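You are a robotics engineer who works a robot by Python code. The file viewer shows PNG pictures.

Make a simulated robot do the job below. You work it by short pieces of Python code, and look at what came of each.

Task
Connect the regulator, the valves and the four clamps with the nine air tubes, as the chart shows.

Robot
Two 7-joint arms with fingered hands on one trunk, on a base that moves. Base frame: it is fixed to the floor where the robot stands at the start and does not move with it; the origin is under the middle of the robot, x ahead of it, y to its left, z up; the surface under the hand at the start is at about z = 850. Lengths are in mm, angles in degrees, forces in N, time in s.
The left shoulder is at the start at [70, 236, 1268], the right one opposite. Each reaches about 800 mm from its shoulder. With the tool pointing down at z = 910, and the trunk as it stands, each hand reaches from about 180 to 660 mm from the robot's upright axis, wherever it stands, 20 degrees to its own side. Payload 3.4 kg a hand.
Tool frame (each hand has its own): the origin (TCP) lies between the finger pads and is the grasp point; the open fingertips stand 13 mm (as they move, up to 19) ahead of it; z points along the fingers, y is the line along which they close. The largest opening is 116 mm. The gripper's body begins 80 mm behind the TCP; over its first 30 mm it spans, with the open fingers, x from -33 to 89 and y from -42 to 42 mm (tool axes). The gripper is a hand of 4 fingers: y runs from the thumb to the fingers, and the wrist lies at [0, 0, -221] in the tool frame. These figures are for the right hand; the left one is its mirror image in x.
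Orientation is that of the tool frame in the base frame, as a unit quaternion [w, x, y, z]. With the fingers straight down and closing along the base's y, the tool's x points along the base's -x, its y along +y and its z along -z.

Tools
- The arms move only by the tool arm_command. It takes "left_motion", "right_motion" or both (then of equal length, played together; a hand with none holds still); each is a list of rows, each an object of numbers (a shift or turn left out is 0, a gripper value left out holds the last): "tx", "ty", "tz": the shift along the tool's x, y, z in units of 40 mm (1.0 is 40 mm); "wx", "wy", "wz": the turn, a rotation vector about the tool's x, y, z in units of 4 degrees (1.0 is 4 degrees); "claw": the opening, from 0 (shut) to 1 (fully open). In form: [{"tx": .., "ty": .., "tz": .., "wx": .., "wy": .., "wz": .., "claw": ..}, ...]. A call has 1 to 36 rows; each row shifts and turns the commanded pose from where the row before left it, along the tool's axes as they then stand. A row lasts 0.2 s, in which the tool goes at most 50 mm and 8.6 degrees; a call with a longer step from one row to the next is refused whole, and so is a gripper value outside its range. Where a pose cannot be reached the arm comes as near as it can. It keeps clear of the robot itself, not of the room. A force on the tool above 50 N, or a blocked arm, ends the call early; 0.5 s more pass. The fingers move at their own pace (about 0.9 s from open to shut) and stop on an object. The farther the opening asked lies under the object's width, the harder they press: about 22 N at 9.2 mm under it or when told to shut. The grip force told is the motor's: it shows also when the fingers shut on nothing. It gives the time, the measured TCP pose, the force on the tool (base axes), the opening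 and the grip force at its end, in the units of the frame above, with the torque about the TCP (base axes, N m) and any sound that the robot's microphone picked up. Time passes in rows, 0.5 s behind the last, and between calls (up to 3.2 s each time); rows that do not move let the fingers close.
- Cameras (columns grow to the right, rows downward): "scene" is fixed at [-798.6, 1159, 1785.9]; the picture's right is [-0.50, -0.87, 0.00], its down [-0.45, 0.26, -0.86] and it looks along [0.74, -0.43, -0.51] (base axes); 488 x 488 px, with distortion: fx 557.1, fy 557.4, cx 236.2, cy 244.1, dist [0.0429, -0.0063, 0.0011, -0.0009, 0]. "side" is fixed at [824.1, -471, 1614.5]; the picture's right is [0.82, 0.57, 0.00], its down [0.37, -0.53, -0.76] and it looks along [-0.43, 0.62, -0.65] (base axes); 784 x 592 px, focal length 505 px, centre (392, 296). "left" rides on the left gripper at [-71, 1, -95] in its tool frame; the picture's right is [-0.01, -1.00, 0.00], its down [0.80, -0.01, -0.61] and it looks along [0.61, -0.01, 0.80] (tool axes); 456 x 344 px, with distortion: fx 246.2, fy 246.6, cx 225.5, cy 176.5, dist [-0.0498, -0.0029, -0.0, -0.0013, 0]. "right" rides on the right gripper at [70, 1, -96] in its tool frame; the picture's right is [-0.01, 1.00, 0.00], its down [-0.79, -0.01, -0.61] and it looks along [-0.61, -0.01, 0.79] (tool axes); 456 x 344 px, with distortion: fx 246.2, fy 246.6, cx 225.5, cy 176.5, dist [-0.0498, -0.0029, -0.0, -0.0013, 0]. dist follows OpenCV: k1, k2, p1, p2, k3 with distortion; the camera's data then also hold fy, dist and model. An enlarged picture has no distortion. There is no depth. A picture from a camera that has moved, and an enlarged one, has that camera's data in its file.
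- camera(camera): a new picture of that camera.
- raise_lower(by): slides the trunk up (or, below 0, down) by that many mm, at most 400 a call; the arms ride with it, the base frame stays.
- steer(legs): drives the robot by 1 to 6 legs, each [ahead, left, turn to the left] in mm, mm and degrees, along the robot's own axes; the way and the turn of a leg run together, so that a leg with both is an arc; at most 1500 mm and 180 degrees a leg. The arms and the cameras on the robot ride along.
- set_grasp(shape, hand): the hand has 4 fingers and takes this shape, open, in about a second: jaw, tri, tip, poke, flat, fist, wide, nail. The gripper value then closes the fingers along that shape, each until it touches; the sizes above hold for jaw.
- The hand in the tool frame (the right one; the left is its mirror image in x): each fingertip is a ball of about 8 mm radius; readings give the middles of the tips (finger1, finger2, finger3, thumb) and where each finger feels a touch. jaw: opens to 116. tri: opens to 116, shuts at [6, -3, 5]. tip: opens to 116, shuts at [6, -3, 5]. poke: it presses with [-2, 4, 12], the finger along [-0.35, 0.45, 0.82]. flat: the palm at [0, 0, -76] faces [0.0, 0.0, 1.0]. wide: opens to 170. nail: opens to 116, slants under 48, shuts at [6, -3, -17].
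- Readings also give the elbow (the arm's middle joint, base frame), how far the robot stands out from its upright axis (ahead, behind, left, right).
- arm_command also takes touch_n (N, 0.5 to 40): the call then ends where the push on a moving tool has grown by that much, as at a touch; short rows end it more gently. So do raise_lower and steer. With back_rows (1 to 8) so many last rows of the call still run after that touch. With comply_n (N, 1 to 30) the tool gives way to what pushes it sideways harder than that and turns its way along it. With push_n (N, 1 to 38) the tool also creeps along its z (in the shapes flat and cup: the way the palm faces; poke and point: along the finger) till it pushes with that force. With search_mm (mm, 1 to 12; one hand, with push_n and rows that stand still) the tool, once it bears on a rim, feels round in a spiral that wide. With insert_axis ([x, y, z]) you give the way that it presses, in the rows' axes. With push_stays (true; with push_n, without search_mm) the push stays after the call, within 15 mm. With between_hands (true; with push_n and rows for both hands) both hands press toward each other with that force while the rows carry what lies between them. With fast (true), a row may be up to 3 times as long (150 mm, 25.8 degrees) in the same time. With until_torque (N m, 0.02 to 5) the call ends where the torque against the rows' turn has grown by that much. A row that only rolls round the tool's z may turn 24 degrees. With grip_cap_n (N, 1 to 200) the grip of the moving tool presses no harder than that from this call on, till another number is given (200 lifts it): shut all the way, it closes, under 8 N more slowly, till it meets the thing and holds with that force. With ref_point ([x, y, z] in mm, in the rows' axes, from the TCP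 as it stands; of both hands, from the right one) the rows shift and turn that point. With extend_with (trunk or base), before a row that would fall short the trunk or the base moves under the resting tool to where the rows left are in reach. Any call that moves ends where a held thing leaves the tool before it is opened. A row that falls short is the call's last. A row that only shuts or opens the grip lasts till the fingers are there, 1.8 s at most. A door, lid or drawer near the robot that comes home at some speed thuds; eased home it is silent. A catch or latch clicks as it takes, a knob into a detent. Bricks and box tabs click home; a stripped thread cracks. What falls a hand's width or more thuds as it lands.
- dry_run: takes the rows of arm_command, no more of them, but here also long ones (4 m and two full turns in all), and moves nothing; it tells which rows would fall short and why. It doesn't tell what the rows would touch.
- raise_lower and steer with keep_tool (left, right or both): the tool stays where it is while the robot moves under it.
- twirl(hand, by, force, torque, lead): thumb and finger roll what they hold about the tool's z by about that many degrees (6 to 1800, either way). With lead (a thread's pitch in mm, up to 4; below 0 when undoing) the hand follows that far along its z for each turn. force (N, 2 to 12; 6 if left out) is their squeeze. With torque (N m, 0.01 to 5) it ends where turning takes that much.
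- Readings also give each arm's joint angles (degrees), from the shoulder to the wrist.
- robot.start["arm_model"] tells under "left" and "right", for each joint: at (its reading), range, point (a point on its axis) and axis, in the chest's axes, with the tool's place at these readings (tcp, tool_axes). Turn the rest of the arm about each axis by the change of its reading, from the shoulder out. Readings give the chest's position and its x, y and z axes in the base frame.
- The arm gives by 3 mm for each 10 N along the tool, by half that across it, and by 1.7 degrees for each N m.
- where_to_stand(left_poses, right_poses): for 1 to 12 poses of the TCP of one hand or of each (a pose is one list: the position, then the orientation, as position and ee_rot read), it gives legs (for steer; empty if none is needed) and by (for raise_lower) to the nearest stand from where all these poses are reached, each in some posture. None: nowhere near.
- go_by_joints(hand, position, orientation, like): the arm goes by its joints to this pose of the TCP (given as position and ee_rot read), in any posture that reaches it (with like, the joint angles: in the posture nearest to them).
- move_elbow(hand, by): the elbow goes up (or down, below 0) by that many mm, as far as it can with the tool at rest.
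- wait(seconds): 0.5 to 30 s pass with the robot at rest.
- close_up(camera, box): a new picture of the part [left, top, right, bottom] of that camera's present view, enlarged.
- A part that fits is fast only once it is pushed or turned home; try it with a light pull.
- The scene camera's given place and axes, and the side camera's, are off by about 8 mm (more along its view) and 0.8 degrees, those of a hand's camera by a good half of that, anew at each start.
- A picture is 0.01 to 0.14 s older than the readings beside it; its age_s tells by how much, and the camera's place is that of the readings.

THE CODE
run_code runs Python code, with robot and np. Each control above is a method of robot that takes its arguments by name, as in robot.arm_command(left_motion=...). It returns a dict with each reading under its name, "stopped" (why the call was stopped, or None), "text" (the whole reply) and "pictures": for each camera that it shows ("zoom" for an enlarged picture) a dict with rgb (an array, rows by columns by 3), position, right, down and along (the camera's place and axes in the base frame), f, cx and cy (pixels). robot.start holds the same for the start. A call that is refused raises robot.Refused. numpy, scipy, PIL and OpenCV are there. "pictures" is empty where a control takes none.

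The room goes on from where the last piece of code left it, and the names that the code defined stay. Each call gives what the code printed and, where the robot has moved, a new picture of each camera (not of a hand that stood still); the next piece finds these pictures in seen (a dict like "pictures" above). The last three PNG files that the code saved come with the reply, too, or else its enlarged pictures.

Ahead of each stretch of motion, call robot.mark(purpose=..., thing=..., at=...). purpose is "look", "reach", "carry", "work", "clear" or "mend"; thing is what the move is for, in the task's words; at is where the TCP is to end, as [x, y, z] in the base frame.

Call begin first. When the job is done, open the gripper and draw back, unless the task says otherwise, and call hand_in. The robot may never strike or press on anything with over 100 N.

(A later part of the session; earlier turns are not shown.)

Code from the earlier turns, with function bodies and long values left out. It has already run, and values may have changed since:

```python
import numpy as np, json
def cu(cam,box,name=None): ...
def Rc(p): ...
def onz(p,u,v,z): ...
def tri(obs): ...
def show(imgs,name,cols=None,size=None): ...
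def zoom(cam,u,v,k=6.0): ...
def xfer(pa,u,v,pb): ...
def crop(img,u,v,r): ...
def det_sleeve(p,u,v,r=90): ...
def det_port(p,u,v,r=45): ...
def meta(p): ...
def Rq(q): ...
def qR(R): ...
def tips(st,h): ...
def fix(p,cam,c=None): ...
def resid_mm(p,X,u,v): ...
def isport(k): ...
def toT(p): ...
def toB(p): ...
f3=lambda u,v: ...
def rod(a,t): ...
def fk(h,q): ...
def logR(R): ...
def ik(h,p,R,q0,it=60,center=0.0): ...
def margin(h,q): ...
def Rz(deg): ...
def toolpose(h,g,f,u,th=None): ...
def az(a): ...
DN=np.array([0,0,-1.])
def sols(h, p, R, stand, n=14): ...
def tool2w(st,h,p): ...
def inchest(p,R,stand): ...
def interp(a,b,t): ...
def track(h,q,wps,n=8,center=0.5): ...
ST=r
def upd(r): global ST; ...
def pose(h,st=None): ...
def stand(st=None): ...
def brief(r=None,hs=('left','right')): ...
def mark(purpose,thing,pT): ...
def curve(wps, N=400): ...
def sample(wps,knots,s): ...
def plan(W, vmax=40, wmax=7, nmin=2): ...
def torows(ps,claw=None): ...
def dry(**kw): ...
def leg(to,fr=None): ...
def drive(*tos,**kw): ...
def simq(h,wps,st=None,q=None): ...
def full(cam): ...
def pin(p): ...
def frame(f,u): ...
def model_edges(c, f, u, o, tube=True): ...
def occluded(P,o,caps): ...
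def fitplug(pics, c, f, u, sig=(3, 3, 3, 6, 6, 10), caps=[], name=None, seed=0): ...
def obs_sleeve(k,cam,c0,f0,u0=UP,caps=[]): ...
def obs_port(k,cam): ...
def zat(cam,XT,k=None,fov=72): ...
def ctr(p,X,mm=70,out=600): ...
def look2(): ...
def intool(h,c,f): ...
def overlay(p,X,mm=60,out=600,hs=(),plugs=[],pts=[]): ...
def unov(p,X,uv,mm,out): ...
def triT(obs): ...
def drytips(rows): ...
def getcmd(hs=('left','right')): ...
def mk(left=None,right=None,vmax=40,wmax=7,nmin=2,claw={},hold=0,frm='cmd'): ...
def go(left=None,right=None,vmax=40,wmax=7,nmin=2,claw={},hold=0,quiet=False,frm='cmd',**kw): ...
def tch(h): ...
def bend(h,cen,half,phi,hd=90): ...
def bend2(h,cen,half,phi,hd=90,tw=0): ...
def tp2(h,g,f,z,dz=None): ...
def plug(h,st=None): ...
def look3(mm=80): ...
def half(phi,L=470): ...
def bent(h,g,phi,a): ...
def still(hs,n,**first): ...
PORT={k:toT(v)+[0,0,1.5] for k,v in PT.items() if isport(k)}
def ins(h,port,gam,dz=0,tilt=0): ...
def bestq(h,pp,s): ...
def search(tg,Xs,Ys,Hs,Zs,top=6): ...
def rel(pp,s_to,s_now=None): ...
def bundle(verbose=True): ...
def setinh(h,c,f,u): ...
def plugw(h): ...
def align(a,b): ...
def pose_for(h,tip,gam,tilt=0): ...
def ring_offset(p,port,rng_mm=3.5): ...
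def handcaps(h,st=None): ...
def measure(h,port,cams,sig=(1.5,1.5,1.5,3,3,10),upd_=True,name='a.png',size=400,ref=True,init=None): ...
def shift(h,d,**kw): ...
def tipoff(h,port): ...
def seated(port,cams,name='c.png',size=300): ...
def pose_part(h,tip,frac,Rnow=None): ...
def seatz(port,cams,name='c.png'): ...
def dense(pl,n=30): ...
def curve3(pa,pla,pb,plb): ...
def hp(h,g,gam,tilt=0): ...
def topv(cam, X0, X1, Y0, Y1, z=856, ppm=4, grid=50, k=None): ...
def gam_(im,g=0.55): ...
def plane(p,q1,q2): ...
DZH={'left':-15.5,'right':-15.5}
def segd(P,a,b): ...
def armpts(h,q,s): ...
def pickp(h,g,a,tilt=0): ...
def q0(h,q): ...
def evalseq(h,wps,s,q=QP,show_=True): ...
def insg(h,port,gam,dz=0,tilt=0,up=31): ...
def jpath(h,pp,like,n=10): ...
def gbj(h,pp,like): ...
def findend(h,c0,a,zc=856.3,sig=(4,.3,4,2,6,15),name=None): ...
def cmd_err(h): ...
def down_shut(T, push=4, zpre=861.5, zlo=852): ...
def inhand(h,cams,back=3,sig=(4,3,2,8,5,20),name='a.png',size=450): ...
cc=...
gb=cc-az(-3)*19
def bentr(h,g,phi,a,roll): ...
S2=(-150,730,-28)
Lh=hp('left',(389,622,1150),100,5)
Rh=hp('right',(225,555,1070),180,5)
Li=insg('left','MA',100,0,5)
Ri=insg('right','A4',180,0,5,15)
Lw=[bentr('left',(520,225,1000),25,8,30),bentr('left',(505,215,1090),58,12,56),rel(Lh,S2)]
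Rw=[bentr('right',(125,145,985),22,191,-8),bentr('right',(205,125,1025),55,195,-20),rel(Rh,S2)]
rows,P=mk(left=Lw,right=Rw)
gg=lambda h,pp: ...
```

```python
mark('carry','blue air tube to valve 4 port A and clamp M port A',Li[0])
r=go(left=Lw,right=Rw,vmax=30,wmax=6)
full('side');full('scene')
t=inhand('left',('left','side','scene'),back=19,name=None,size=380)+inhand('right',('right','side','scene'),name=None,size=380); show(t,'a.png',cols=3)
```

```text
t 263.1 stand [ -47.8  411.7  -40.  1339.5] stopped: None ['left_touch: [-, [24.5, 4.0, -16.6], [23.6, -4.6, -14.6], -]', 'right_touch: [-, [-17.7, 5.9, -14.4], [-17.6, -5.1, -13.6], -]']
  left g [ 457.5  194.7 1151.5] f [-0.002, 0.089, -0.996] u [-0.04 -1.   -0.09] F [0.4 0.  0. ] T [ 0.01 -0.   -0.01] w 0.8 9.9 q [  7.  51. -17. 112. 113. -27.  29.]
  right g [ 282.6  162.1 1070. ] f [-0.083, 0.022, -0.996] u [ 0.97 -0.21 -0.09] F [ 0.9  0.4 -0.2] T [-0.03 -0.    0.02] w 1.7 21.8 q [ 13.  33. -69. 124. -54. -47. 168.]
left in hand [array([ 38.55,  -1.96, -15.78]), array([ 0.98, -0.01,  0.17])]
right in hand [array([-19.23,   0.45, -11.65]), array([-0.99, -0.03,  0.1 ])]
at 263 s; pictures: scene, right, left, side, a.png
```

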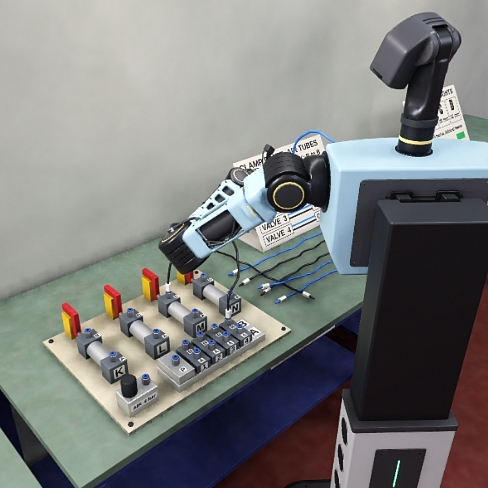

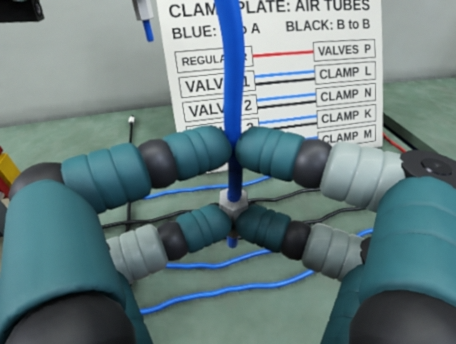

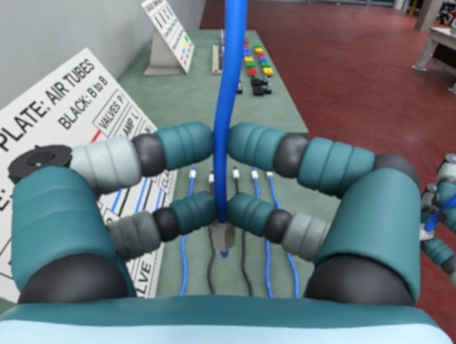

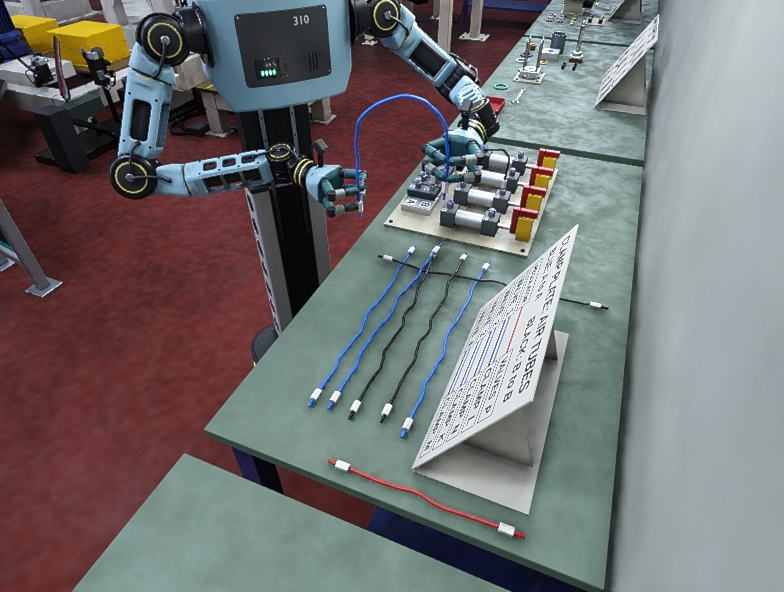

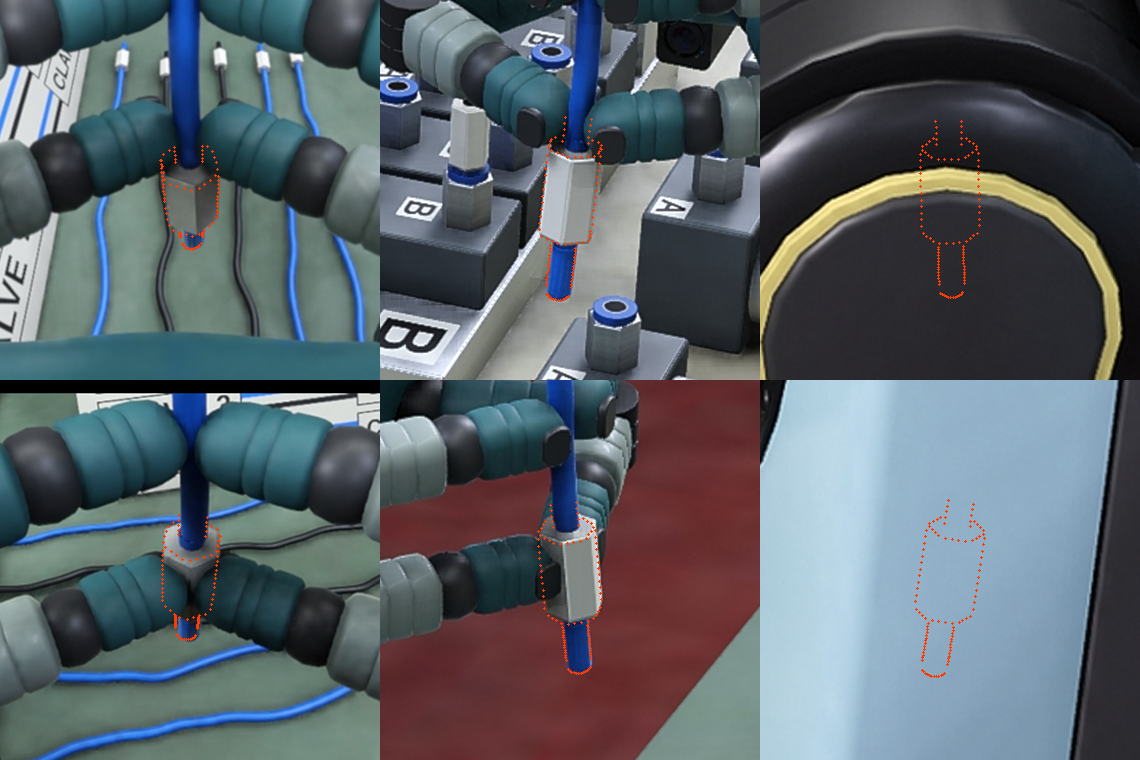

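```python
r=drive(S2)
tipL=PORT['MA']+[0,0,22]; 
Lw=[pose_for('left',PORT['MA']+[0,6,110],100),pose_for('left',PORT['MA']+[0,0,9],100)]
Rw=[pose_for('right',PORT['A4']+[-30,-3,85],181),pose_for('right',PORT['A4']+[-8,0,30],182)]
d=dry(left=Lw,right=Rw); print(Lw[-1][1][:,2],Rw[-1][1][:,2])
```

```text
t 266.1 stand [-145.9  726.8  -28.1 1340. ] stopped: None ['left_touch: [-, [24.6, 4.1, -16.7], [24.0, -4.7, -14.9], -]', 'right_touch: [-, [-18.1, 5.1, -15.0], [-19.3, -5.1, -14.4], -]']
  left g [ 390.7  619.7 1150.8] f [-0.019, 0.085, -0.996] u [ 0.17 -0.98 -0.09] F [ 0.3 -0.3  0.2] T [ 0.03 -0.02 -0.01] w 0.8 9.5 q [  7.  50. -17. 112. 113. -27.  29.]
  right g [ 227.   553.5 1071.1] f [-0.088, 0.003, -0.996] u [ 1.   -0.01 -0.09] F [ 0.6  1.2 -0.2] T [ 0.04 -0.02 -0.01] w 1.7 21.9 q [ 13.  33. -69. 124. -54. -47. 168.]
7 rows; every row is in reach
left fingertips at the last pose, as now bent (base frame): [[257.0, 675.0, 1021.0], [254.0, 681.0, 983.0], [237.0, 674.0, 983.0], [239.0, 668.0, 1020.0]]
right fingertips at the last pose, as now bent (base frame): [[130.0, 600.0, 1021.0], [126.0, 596.0, 983.0], [121.0, 614.0, 983.0], [127.0, 615.0, 1020.0]]
[ 0.17 -0.97 -0.17] [ 0.99  0.03 -0.1 ]
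at 266 s; pictures: scene, right, left, side
```

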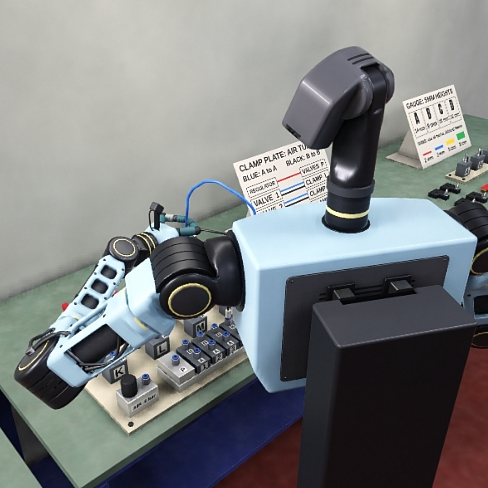

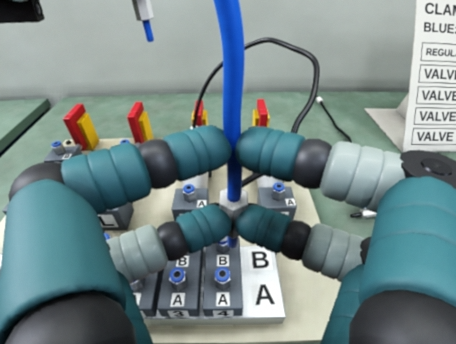

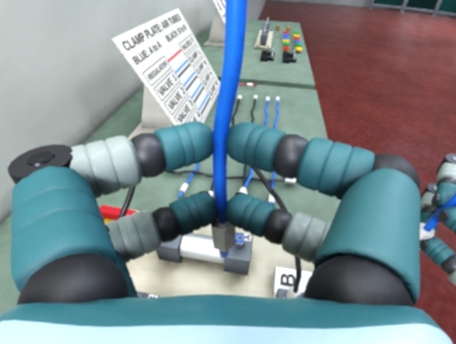

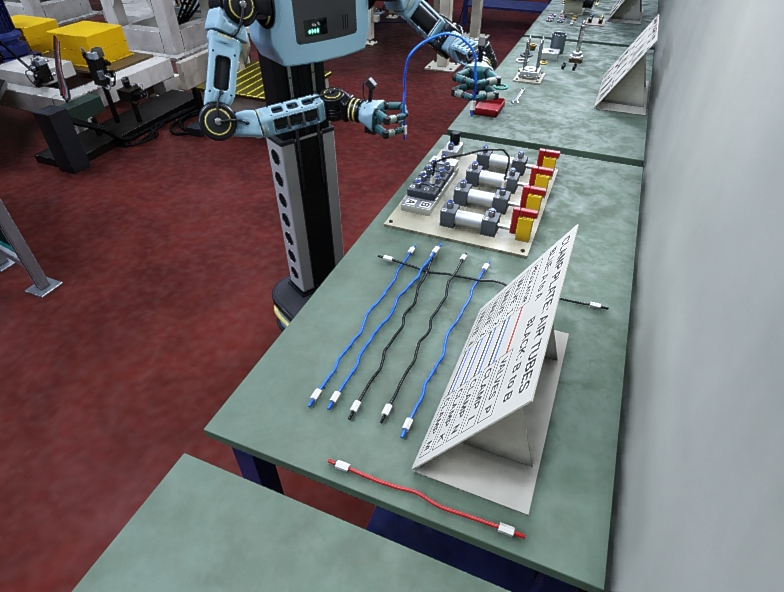

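```python
Rw[-1]=pose_for('right',PORT['A4']+[0,0,10],182)
r=go(left=Lw,right=Rw,vmax=30,wmax=5)
full('side');full('scene')
c_,f_,u_=measure('left','MA',('left','side','right'),sig=(2,2,2,3,3,10),name='a.png',size=450)
c_,f_,u_=measure('right','A4',('right','side'),sig=(2,2,2,3,3,10),name='b.png',size=450)
```

```text
t 269.4 stand [-145.9  726.8  -28.1 1338.1] stopped: None ['left_touch: [-, [24.0, 5.2, -16.1], [24.1, -4.8, -15.0], -]', 'right_touch: [-, [-18.1, 4.0, -14.1], [-19.4, -5.3, -13.5], -]']
  left g [390.5 603.8 982.9] f [-0.021, 0.168, -0.986] u [ 0.17 -0.97 -0.17] F [0.1 0.2 0. ] T [ 0.   -0.04 -0.01] w 0.8 9.4 q [  5.  30. -19.  88. 114. -36.   0.]
  right g [267.4 564.  962.1] f [-0.104, -0.032, -0.994] u [ 0.99  0.03 -0.1 ] F [-0.3  0.4  0.3] T [ 0.   -0.04 -0.04] w 1.7 21.9 q [-19.  -6. -29.  96. -51.   3. 125.]
  left port offset [ 1.47 -0.08] 1.07
  side port offset [-0.06  0.07] 1.09
  right port offset [-0.7  -1.67] 0.34
 tip-port [ 0.4 -0.  11. ] f [-0.015, 0.03, -0.999] in hand [array([ 35.96,  -0.46, -15.36]), array([ 0.99, -0.02,  0.14])]
  right port offset [-0.72 -1.43] 1.06
  side port offset [-0.18 -0.02] 1.08
 tip-port [1.2 1.3 8.9] f [0.018, -0.009, -1.0] in hand [array([-19.47,   0.34, -11.28]), array([-0.99, -0.02,  0.12])]
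at 269 s; pictures: scene, right, left, side, a.png, b.png
```

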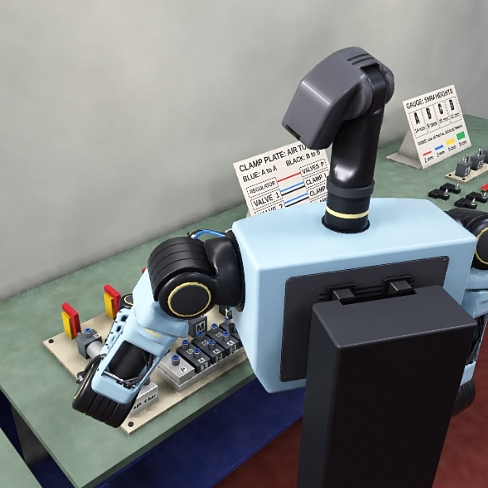

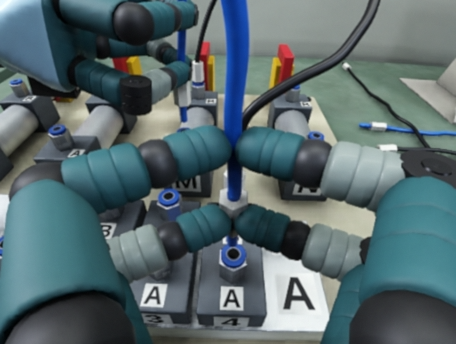

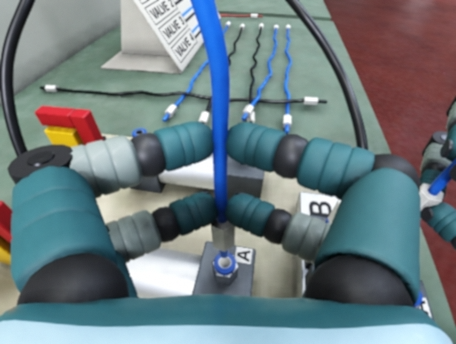

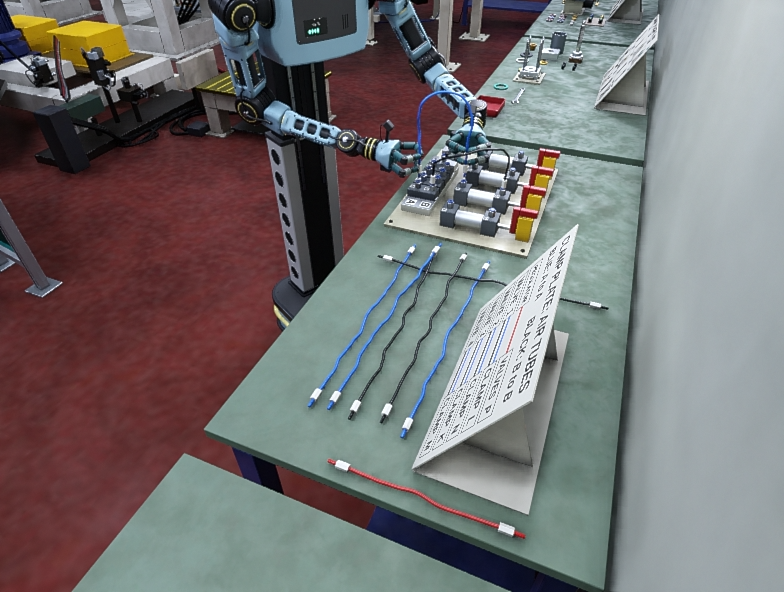

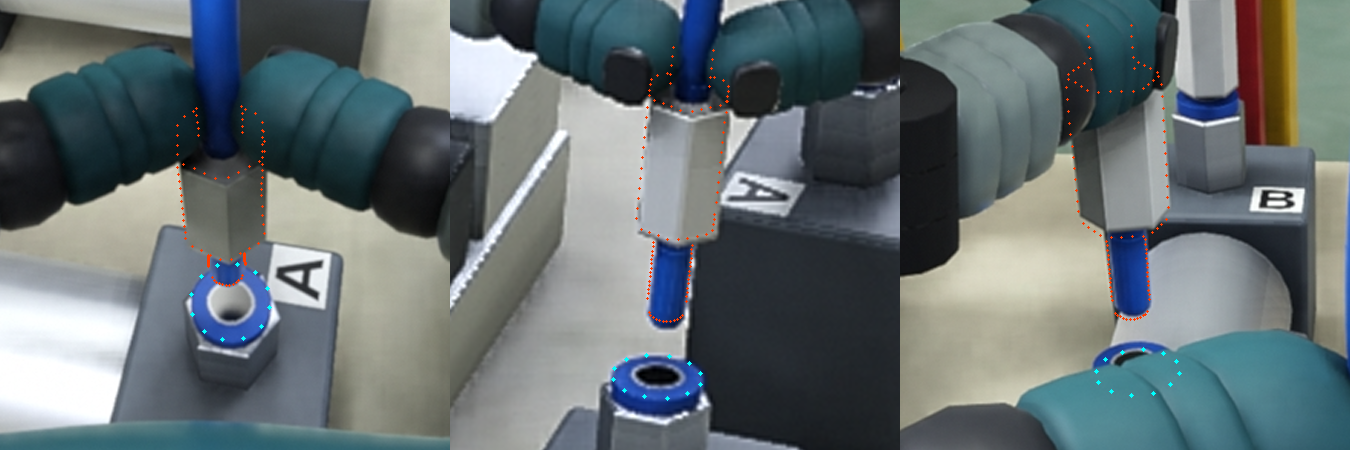

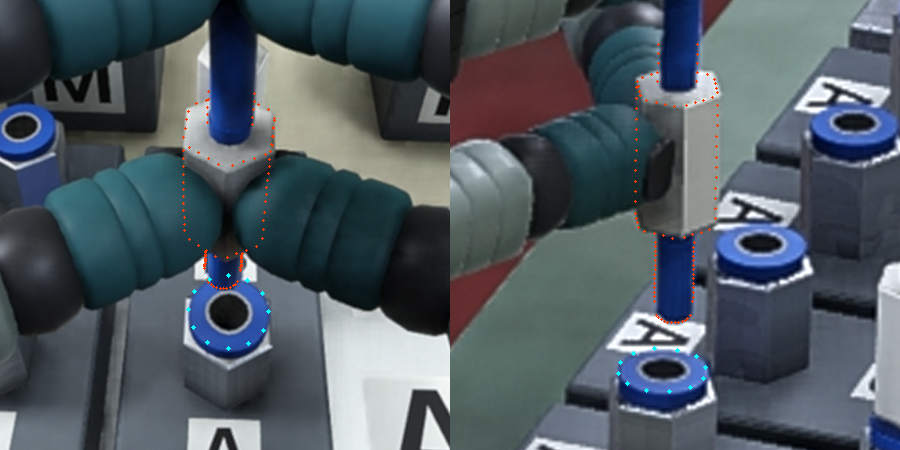

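```python
measure('left','MA',('left','side'),sig=(1.5,1.5,1.5,3,3,10),name='a.png',size=450)
def aim(h,port,dz,frac=1.0):
    # commanded pose that puts the tip dz above the port top, plug upright
    C=getcmd([h])[h]; P=pose(h); t=pose_part(h,PORT[port]+[0,0,dz],frac)
    return t[0]+(C[0]-P[0]), (t[1]@P[1].T)@C[1]
mark('work','blue air tube into valve 4 port A and clamp M port A',aim('left','MA',-15)[0])
r=go(left=[aim('left','MA',3),aim('left','MA',-3.5)],right=[aim('right','A4',3),aim('right','A4',-3.5)],vmax=2.5,touch_n=3.5)
print(tipoff('left','MA'),tipoff('right','A4'))
def peek(hp_,name='b.png',mm=70,size=380):
    t=[]
    for h,port,cams in hp_:
        for cam in cams:
            if cam in('left','right'): full(cam)
            p=zat(cam,PORT[port]+[0,0,12],fov=80)
            if p: t.append(overlay(p,PORT[port]+[0,0,14],mm,size))
    show(t,name)
peek([('left','MA',('left','side')),('right','A4',('right','side'))])
```

```text
left port offset [ 1.46 -0.04] 1.07
  side port offset [-0.06  0.07] 1.09
 tip-port [ 0.5 -0.5 10. ] f [-0.007, 0.009, -1.0] in hand [array([ 36.91,  -0.61, -15.35]), array([ 0.99, -0.01,  0.16])]
t 271.9 stand [-145.9  726.8  -28.1 1339.1] stopped: None ['left_touch: [-, [23.9, 5.3, -16.2], [23.8, -5.4, -14.8], -]', 'right_touch: [-, [-17.5, 4.7, -14.1], [-19.6, -5.5, -12.8], -]']
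  left g [389.9 606.9 970.4] f [-0.011, 0.169, -0.986] u [ 0.17 -0.97 -0.17] F [-0.2  0.   2.5] T [-0.03  0.02  0.  ] w 0.8 10.1 q [  4.  29. -18.  85. 115. -38.  -4.]
  right g [266.8 563.  949.5] f [-0.116, -0.023, -0.993] u [ 0.99  0.03 -0.12] F [-0.2  0.3  1.1] T [ 0.09  0.02 -0.06] w 1.7 21.8 q [-18.  -6. -28.  94. -50.   4. 125.]
[ 0.4  2.6 -2.5] [ 0.3  0.7 -3.7]
at 272 s; pictures: scene, right, left, side, a.png, b.png
```

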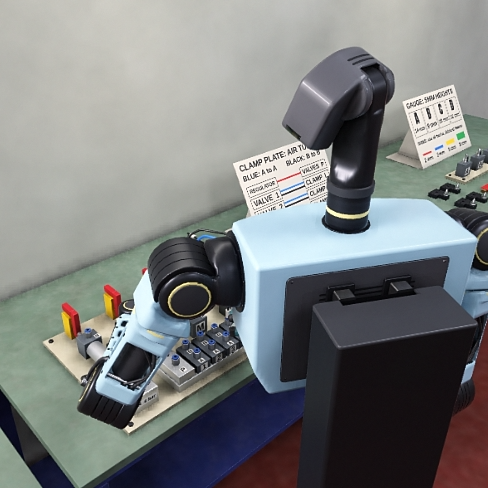

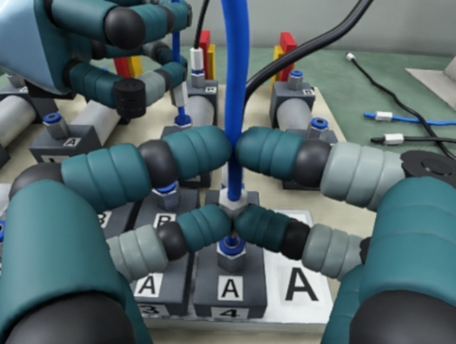

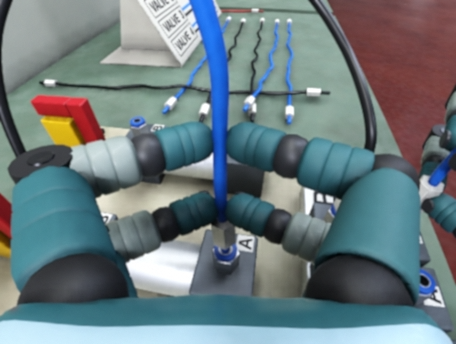

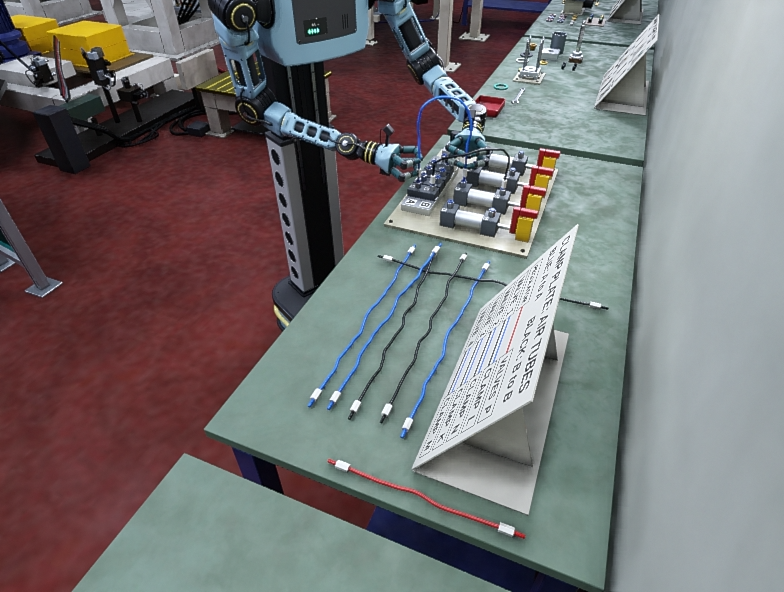

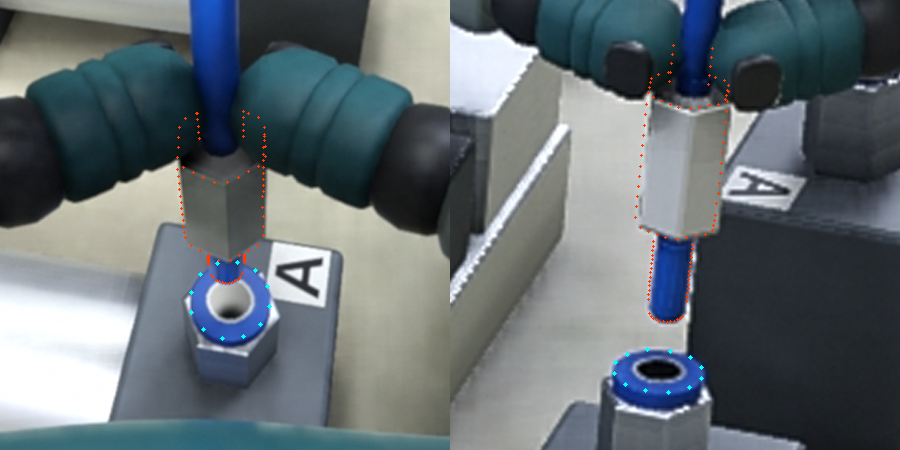

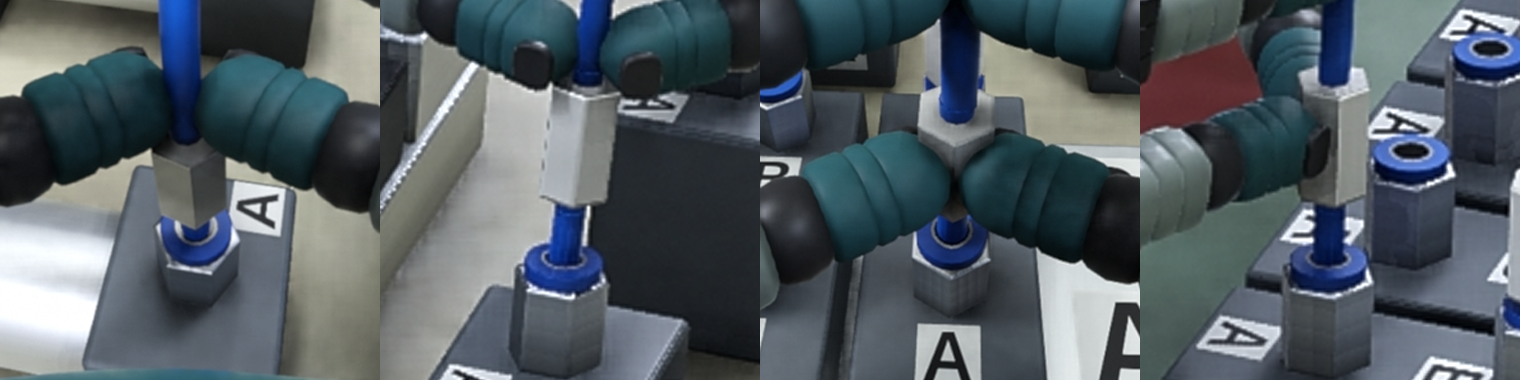

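```python
def push(h,port,depth,lim,lat=True,v=1.6):
    t=tipoff(h,port); d=np.array([-t[0],-t[1],0.]) if lat else np.zeros(3); C=getcmd([h])[h]
    W=([(C[0]+d+[0,0,-1],C[1])] if np.linalg.norm(d)>0.5 else [])+[(C[0]+d+[0,0,-depth],C[1])]
    r=go(**{h:W},vmax=v,touch_n=lim); print('  tipoff',tipoff(h,port)); return r
r=push('left','MA',14,14)
peek([('left','MA',('left','side','right'))])
```

```text
t 274.8 stand [-145.9  726.8  -28.1 1338.7] stopped: None ['left_touch: [-, [24.5, 5.4, -16.9], [24.0, -5.3, -16.7], -]', 'right_touch: [-, [-18.3, 4.5, -14.1], [-20.5, -5.1, -12.9], -]', 'heard: snap']
  left g [389.9 603.6 958.5] f [-0.01, 0.172, -0.985] u [ 0.18 -0.97 -0.17] F [-0.3  1.5  8.1] T [0.17 0.03 0.01] w 1.3 22.5 q [  5.  27. -18.  82. 115. -38.  -6.]
  tipoff [  0.5  -0.5 -14.3]
at 275 s; pictures: scene, left, side, b.png
```

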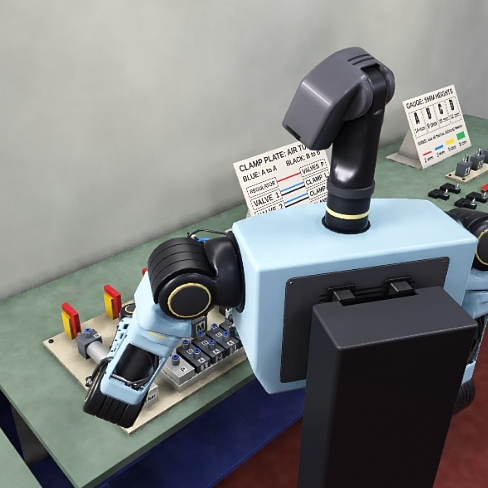

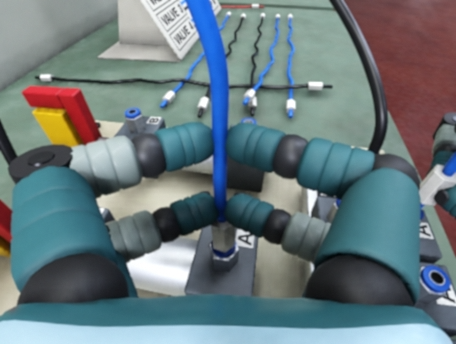

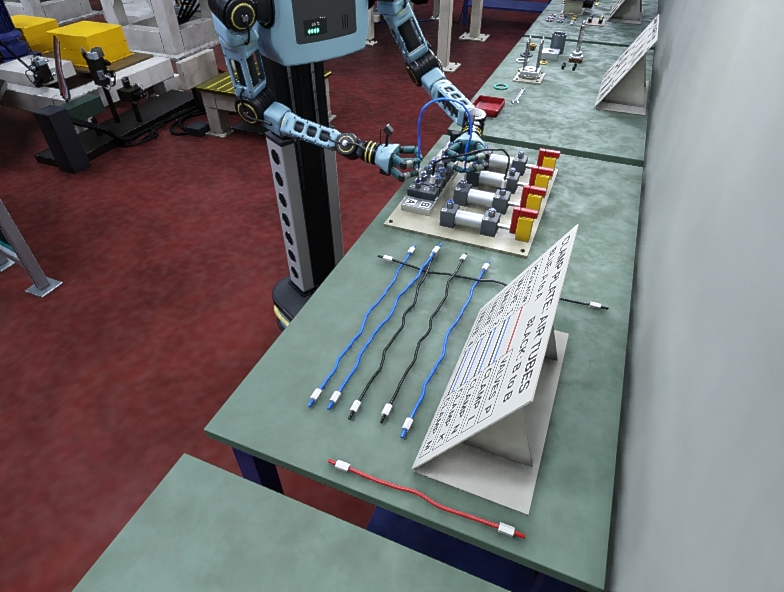

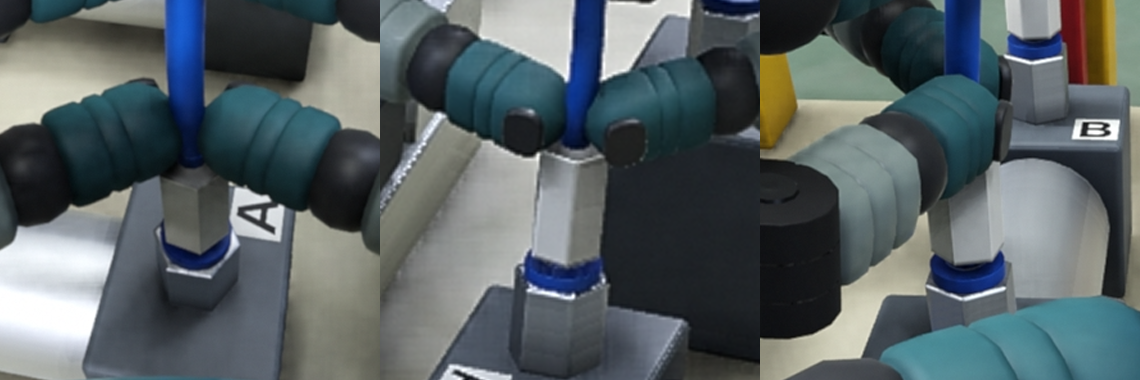

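```python
r=push('left','MA',5,8,lat=False,v=1.3)
r=push('right','A4',13,14)
peek([('left','MA',('side','right')),('right','A4',('right','side'))])
```

```text
t 276.8 stand [-145.9  726.8  -28.1 1338.5] stopped: stopped in row 6 (left hand): the force on the tool changed by as much as was asked; the commanded pose now lies on the row's line, as far along as the tool got ['left_touch: [-, [24.4, 4.6, -16.8], [24.3, -5.5, -16.5], -]', 'right_touch: [-, [-18.1, 4.5, -14.2], [-21.4, -4.7, -13.8], -]', "stopped in row 6 (left hand): the force on the tool changed by as much as was asked; the commanded pose now lies on the row's line, as far along as the tool got"]
  left g [390.8 603.7 957.5] f [-0.01, 0.176, -0.984] u [ 0.18 -0.97 -0.17] F [ 0.1 -0.   5.2] T [0.1  0.02 0.01] w 1.3 22.1 q [  5.  27. -18.  82. 114. -38.  -6.]
  tipoff [  1.4  -0.3 -15.3]
t 279.3 stand [-145.9  726.8  -28.1 1339.2] stopped: None ['left_touch: [-, [23.2, 4.6, -18.0], [23.8, -4.6, -16.6], -]', 'right_touch: [-, [-19.4, 5.3, -14.1], [-20.0, -5.0, -13.4], -]', 'heard: snap']
  right g [267.3 562.6 940.7] f [-0.116, -0.026, -0.993] u [ 0.99  0.03 -0.12] F [-0.6  1.5  8.3] T [ 0.05  0.16 -0.02] w 1.7 21.9 q [-18.  -8. -26.  91. -50.   7. 123.]
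  tipoff [  0.8   0.2 -12.5]
at 279 s; pictures: scene, right, side, b.png
```

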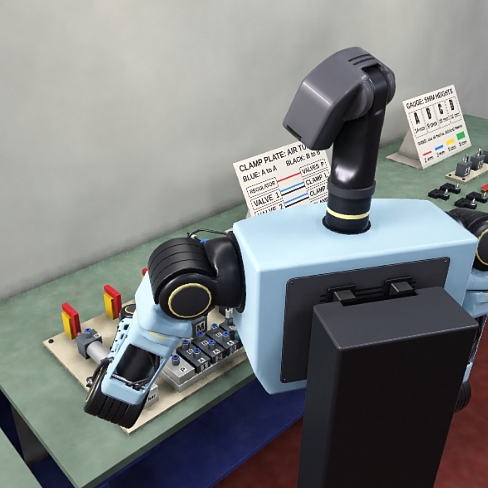

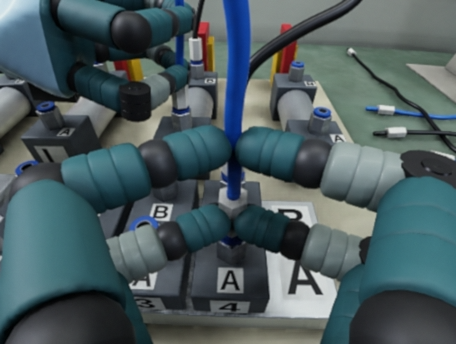

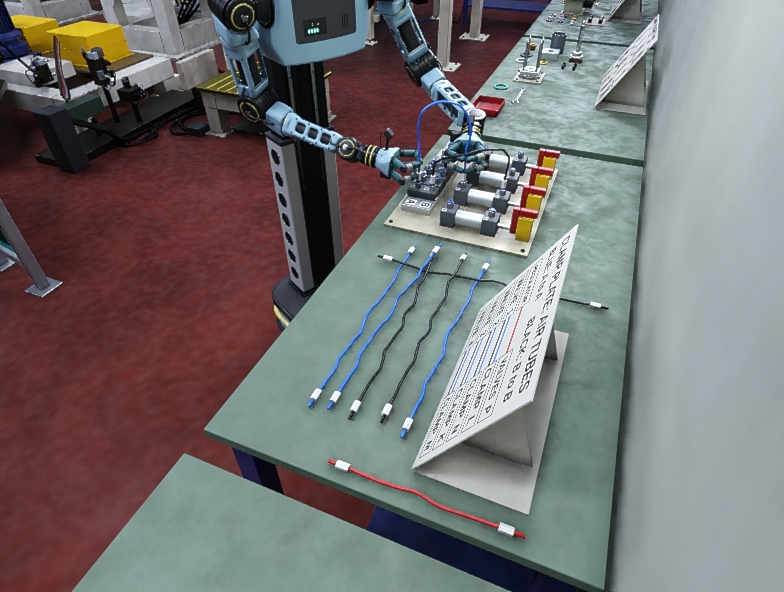

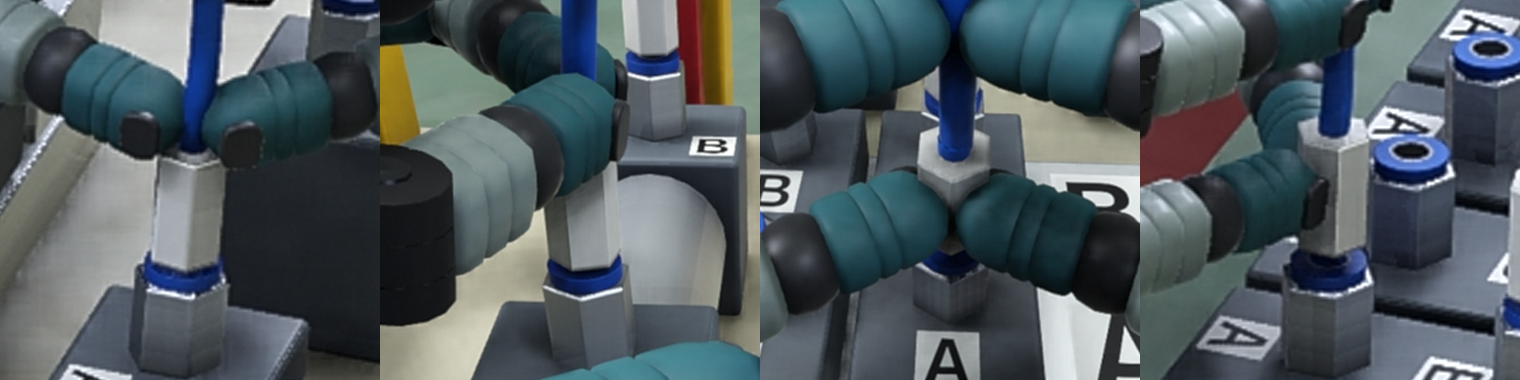

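```python
r=push('right','A4',8,8,lat=False,v=1.3)
peek([('right','A4',('right','side','left'))]); brief()
```

```text
t 281.4 stand [-145.9  726.8  -28.1 1338.9] stopped: stopped in row 8 (right hand): the force on the tool changed by as much as was asked; the commanded pose now lies on the row's line, as far along as the tool got ['left_touch: [-, [24.2, 5.7, -17.0], [24.1, -5.3, -15.9], -]', 'right_touch: [-, [-19.1, 4.9, -13.8], [-19.8, -5.5, -12.6], -]', "stopped in row 8 (right hand): the force on the tool changed by as much as was asked; the commanded pose now lies on the row's line, as far along as the tool got"]
  right g [266.3 561.1 937.4] f [-0.12, -0.025, -0.992] u [ 0.99  0.03 -0.12] F [-1.3  2.4  3.9] T [0.07 0.04 0.  ] w 1.7 21.9 q [-18.  -8. -26.  90. -50.   7. 123.]
  tipoff [ -0.4  -1.3 -15.9]
t 281.4 stand [-145.9  726.8  -28.1 1338.9] stopped: stopped in row 8 (right hand): the force on the tool changed by as much as was asked; the commanded pose now lies on the row's line, as far along as the tool got ['left_touch: [-, [24.2, 5.7, -17.0], [24.1, -5.3, -15.9], -]', 'right_touch: [-, [-19.1, 4.9, -13.8], [-19.8, -5.5, -12.6], -]', "stopped in row 8 (right hand): the force on the tool changed by as much as was asked; the commanded pose now lies on the row's line, as far along as the tool got"]
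  left g [390.6 603.4 957.8] f [-0.017, 0.169, -0.985] u [ 0.18 -0.97 -0.17] F [-0.3  0.4  3.9] T [0.03 0.01 0.02] w 1.4 22.4 q [  5.  26. -18.  82. 115. -39.  -6.]
  right g [266.3 561.1 937.4] f [-0.12, -0.025, -0.992] u [ 0.99  0.03 -0.12] F [-1.3  2.4  3.9] T [0.07 0.04 0.  ] w 1.7 21.9 q [-18.  -8. -26.  90. -50.   7. 123.]
at 281 s; pictures: scene, side, b.png
```

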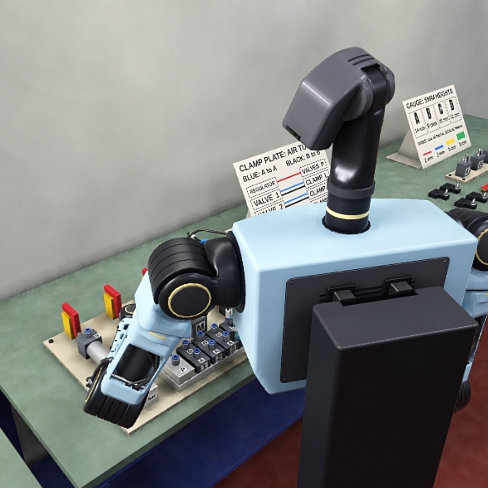

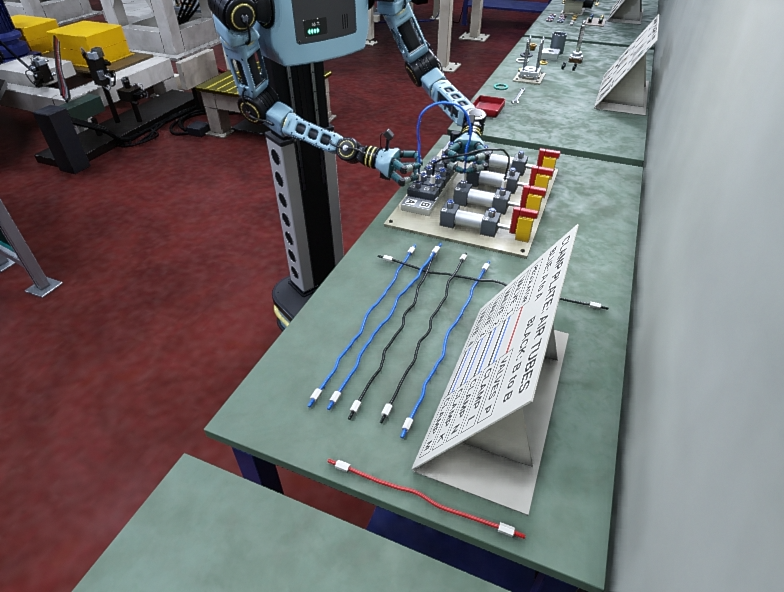

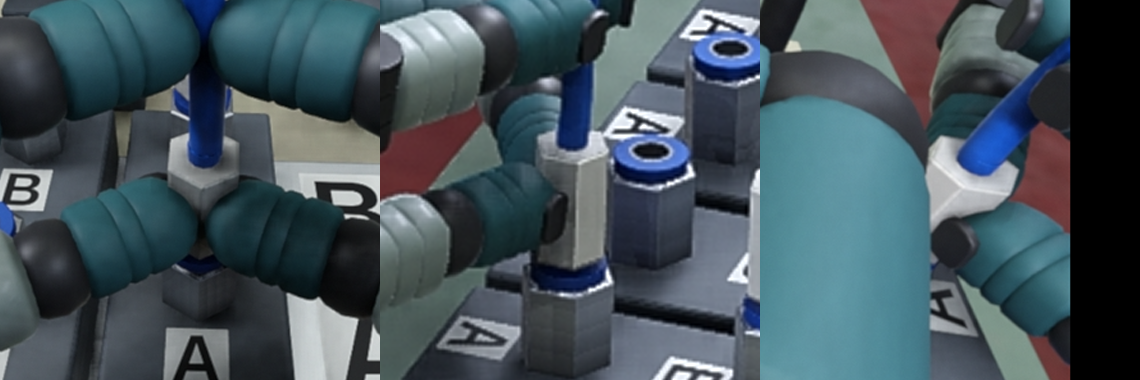

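```python
S3=(-50,130,0)
def backoff(h,d=45,up=6):
    C=getcmd([h])[h]; z=C[1][:,2].copy(); z[2]=0; z/=np.linalg.norm(z); return C[0]-z*d+[0,0,up],C[1]
Lw=[backoff('left',50,12),hp('left',(400,715,1110),92,10),rel(bent('left',(440,340,1225),62,90),S3)]
Rw=[backoff('right',50,12),bent('right',(170,470,1020),55,215),rel(pickp('right',(450,-120,990),270),S3)]
print(Lw[-1][0],Rw[-1][0])
d=dry(left=Lw,right=Rw)
Lp=[rel(bent('left',(460,320,1080),25,90),S3),rel(pickp('left',(469,334,857),90),S3)]
d=dry(left=Lw+Lp,right=Rw+[Rw[-1],rel(pickp('right',(472,-120,857),270),S3)])
print(simq('left',[pose('left')]+Lw+Lp)); print(simq('right',[pose('right')]+Rw))
```

```text
[ 374.6   661.18 1234.5 ] [186.28 287.43 974.5 ]
19 rows; every row is in reach
left fingertips at the last pose, as now bent (base frame): [[228.0, 732.0, 1259.0], [232.0, 749.0, 1226.0], [215.0, 754.0, 1226.0], [210.0, 737.0, 1259.0]]
right fingertips at the last pose, as now bent (base frame): [[130.0, 338.0, 992.0], [120.0, 302.0, 993.0], [104.0, 306.0, 993.0], [114.0, 343.0, 991.0]]
30 rows; every row is in reach
left fingertips at the last pose, as now bent (base frame): [[249.0, 698.0, 858.0], [258.0, 735.0, 858.0], [241.0, 739.0, 858.0], [231.0, 703.0, 858.0]]
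right fingertips at the last pose, as now bent (base frame): [[151.0, 333.0, 860.0], [141.0, 296.0, 861.0], [124.0, 300.0, 861.0], [135.0, 337.0, 859.0]]
(22, [array([ -4.,  22.,  -3.,  88., 105., -50.,  -2.]), array([ -2.,  33.,  11., 102., 106., -67.,  20.]), array([ 41.,  45., -16.,  90., 112., -93.,  31.]), array([ 55.,  45., -53.,  90.,  86., -85.,  36.]), array([ 51.,  25., -76.,  58.,  62., -69.,  35.])])
(16, [array([-26.,  -0., -29., 101., -26.,   5., 103.]), array([ 32.,  61., -66., 124.,  59., -27.,  83.]), array([ 62.,  45., -77.,  88.,  71., -82.,  42.])])
at 281 s; pictures: scene, side
```

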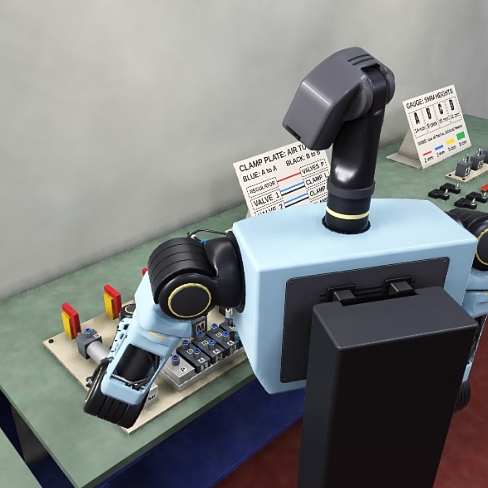

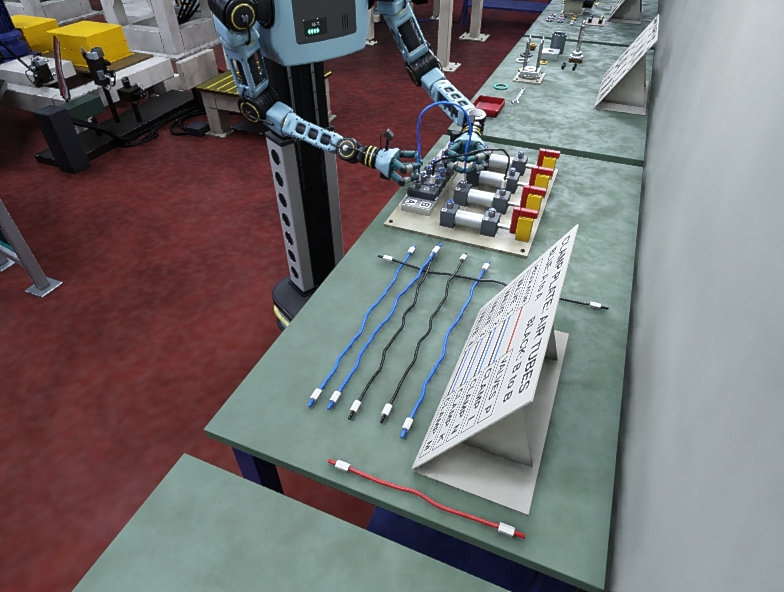

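```python
mark('clear','blue air tube',Lw[0][0])
r=upd(robot.arm_command(**still(['left','right'],2,claw=0.2)))
r=go(left=[backoff('left',70,15)],right=[backoff('right',70,15)],vmax=25)
full('side');full('scene')
a=cu('side',[370,80,560,222],'a.png'); show(seatz('MA',('side','left'))+seatz('A4',('side','right')),'b.png') if full('left') and full('right') else None
```

```text
t 284.4 stand [-145.9  726.8  -28.1 1338.6] stopped: None []
  left g [377.7 671.2 973.7] f [-0.018, 0.168, -0.986] u [ 0.17 -0.97 -0.17] F [-0.6  0.4  0.2] T [ 0.02 -0.02 -0.01] w 23.6 0.1 q [ -7.  34.  -9.  91. 119. -42.  -6.]
  right g [196.8 558.7 951.8] f [-0.117, -0.027, -0.993] u [ 0.99  0.04 -0.12] F [-0.5  1.8  0.4] T [-0.   -0.01 -0.01] w 23.5 0.1 q [-31.  -1. -26. 105. -48.   8. 122.]
MA seated centre [-0.2  0.3 12.4] [ 0.   -0.04 -1.  ]
A4 seated centre [ 0.6 -1.8 13.4] [ 0.01  0.01 -1.  ]
at 284 s; pictures: scene, right, left, side, a.png, b.png
```

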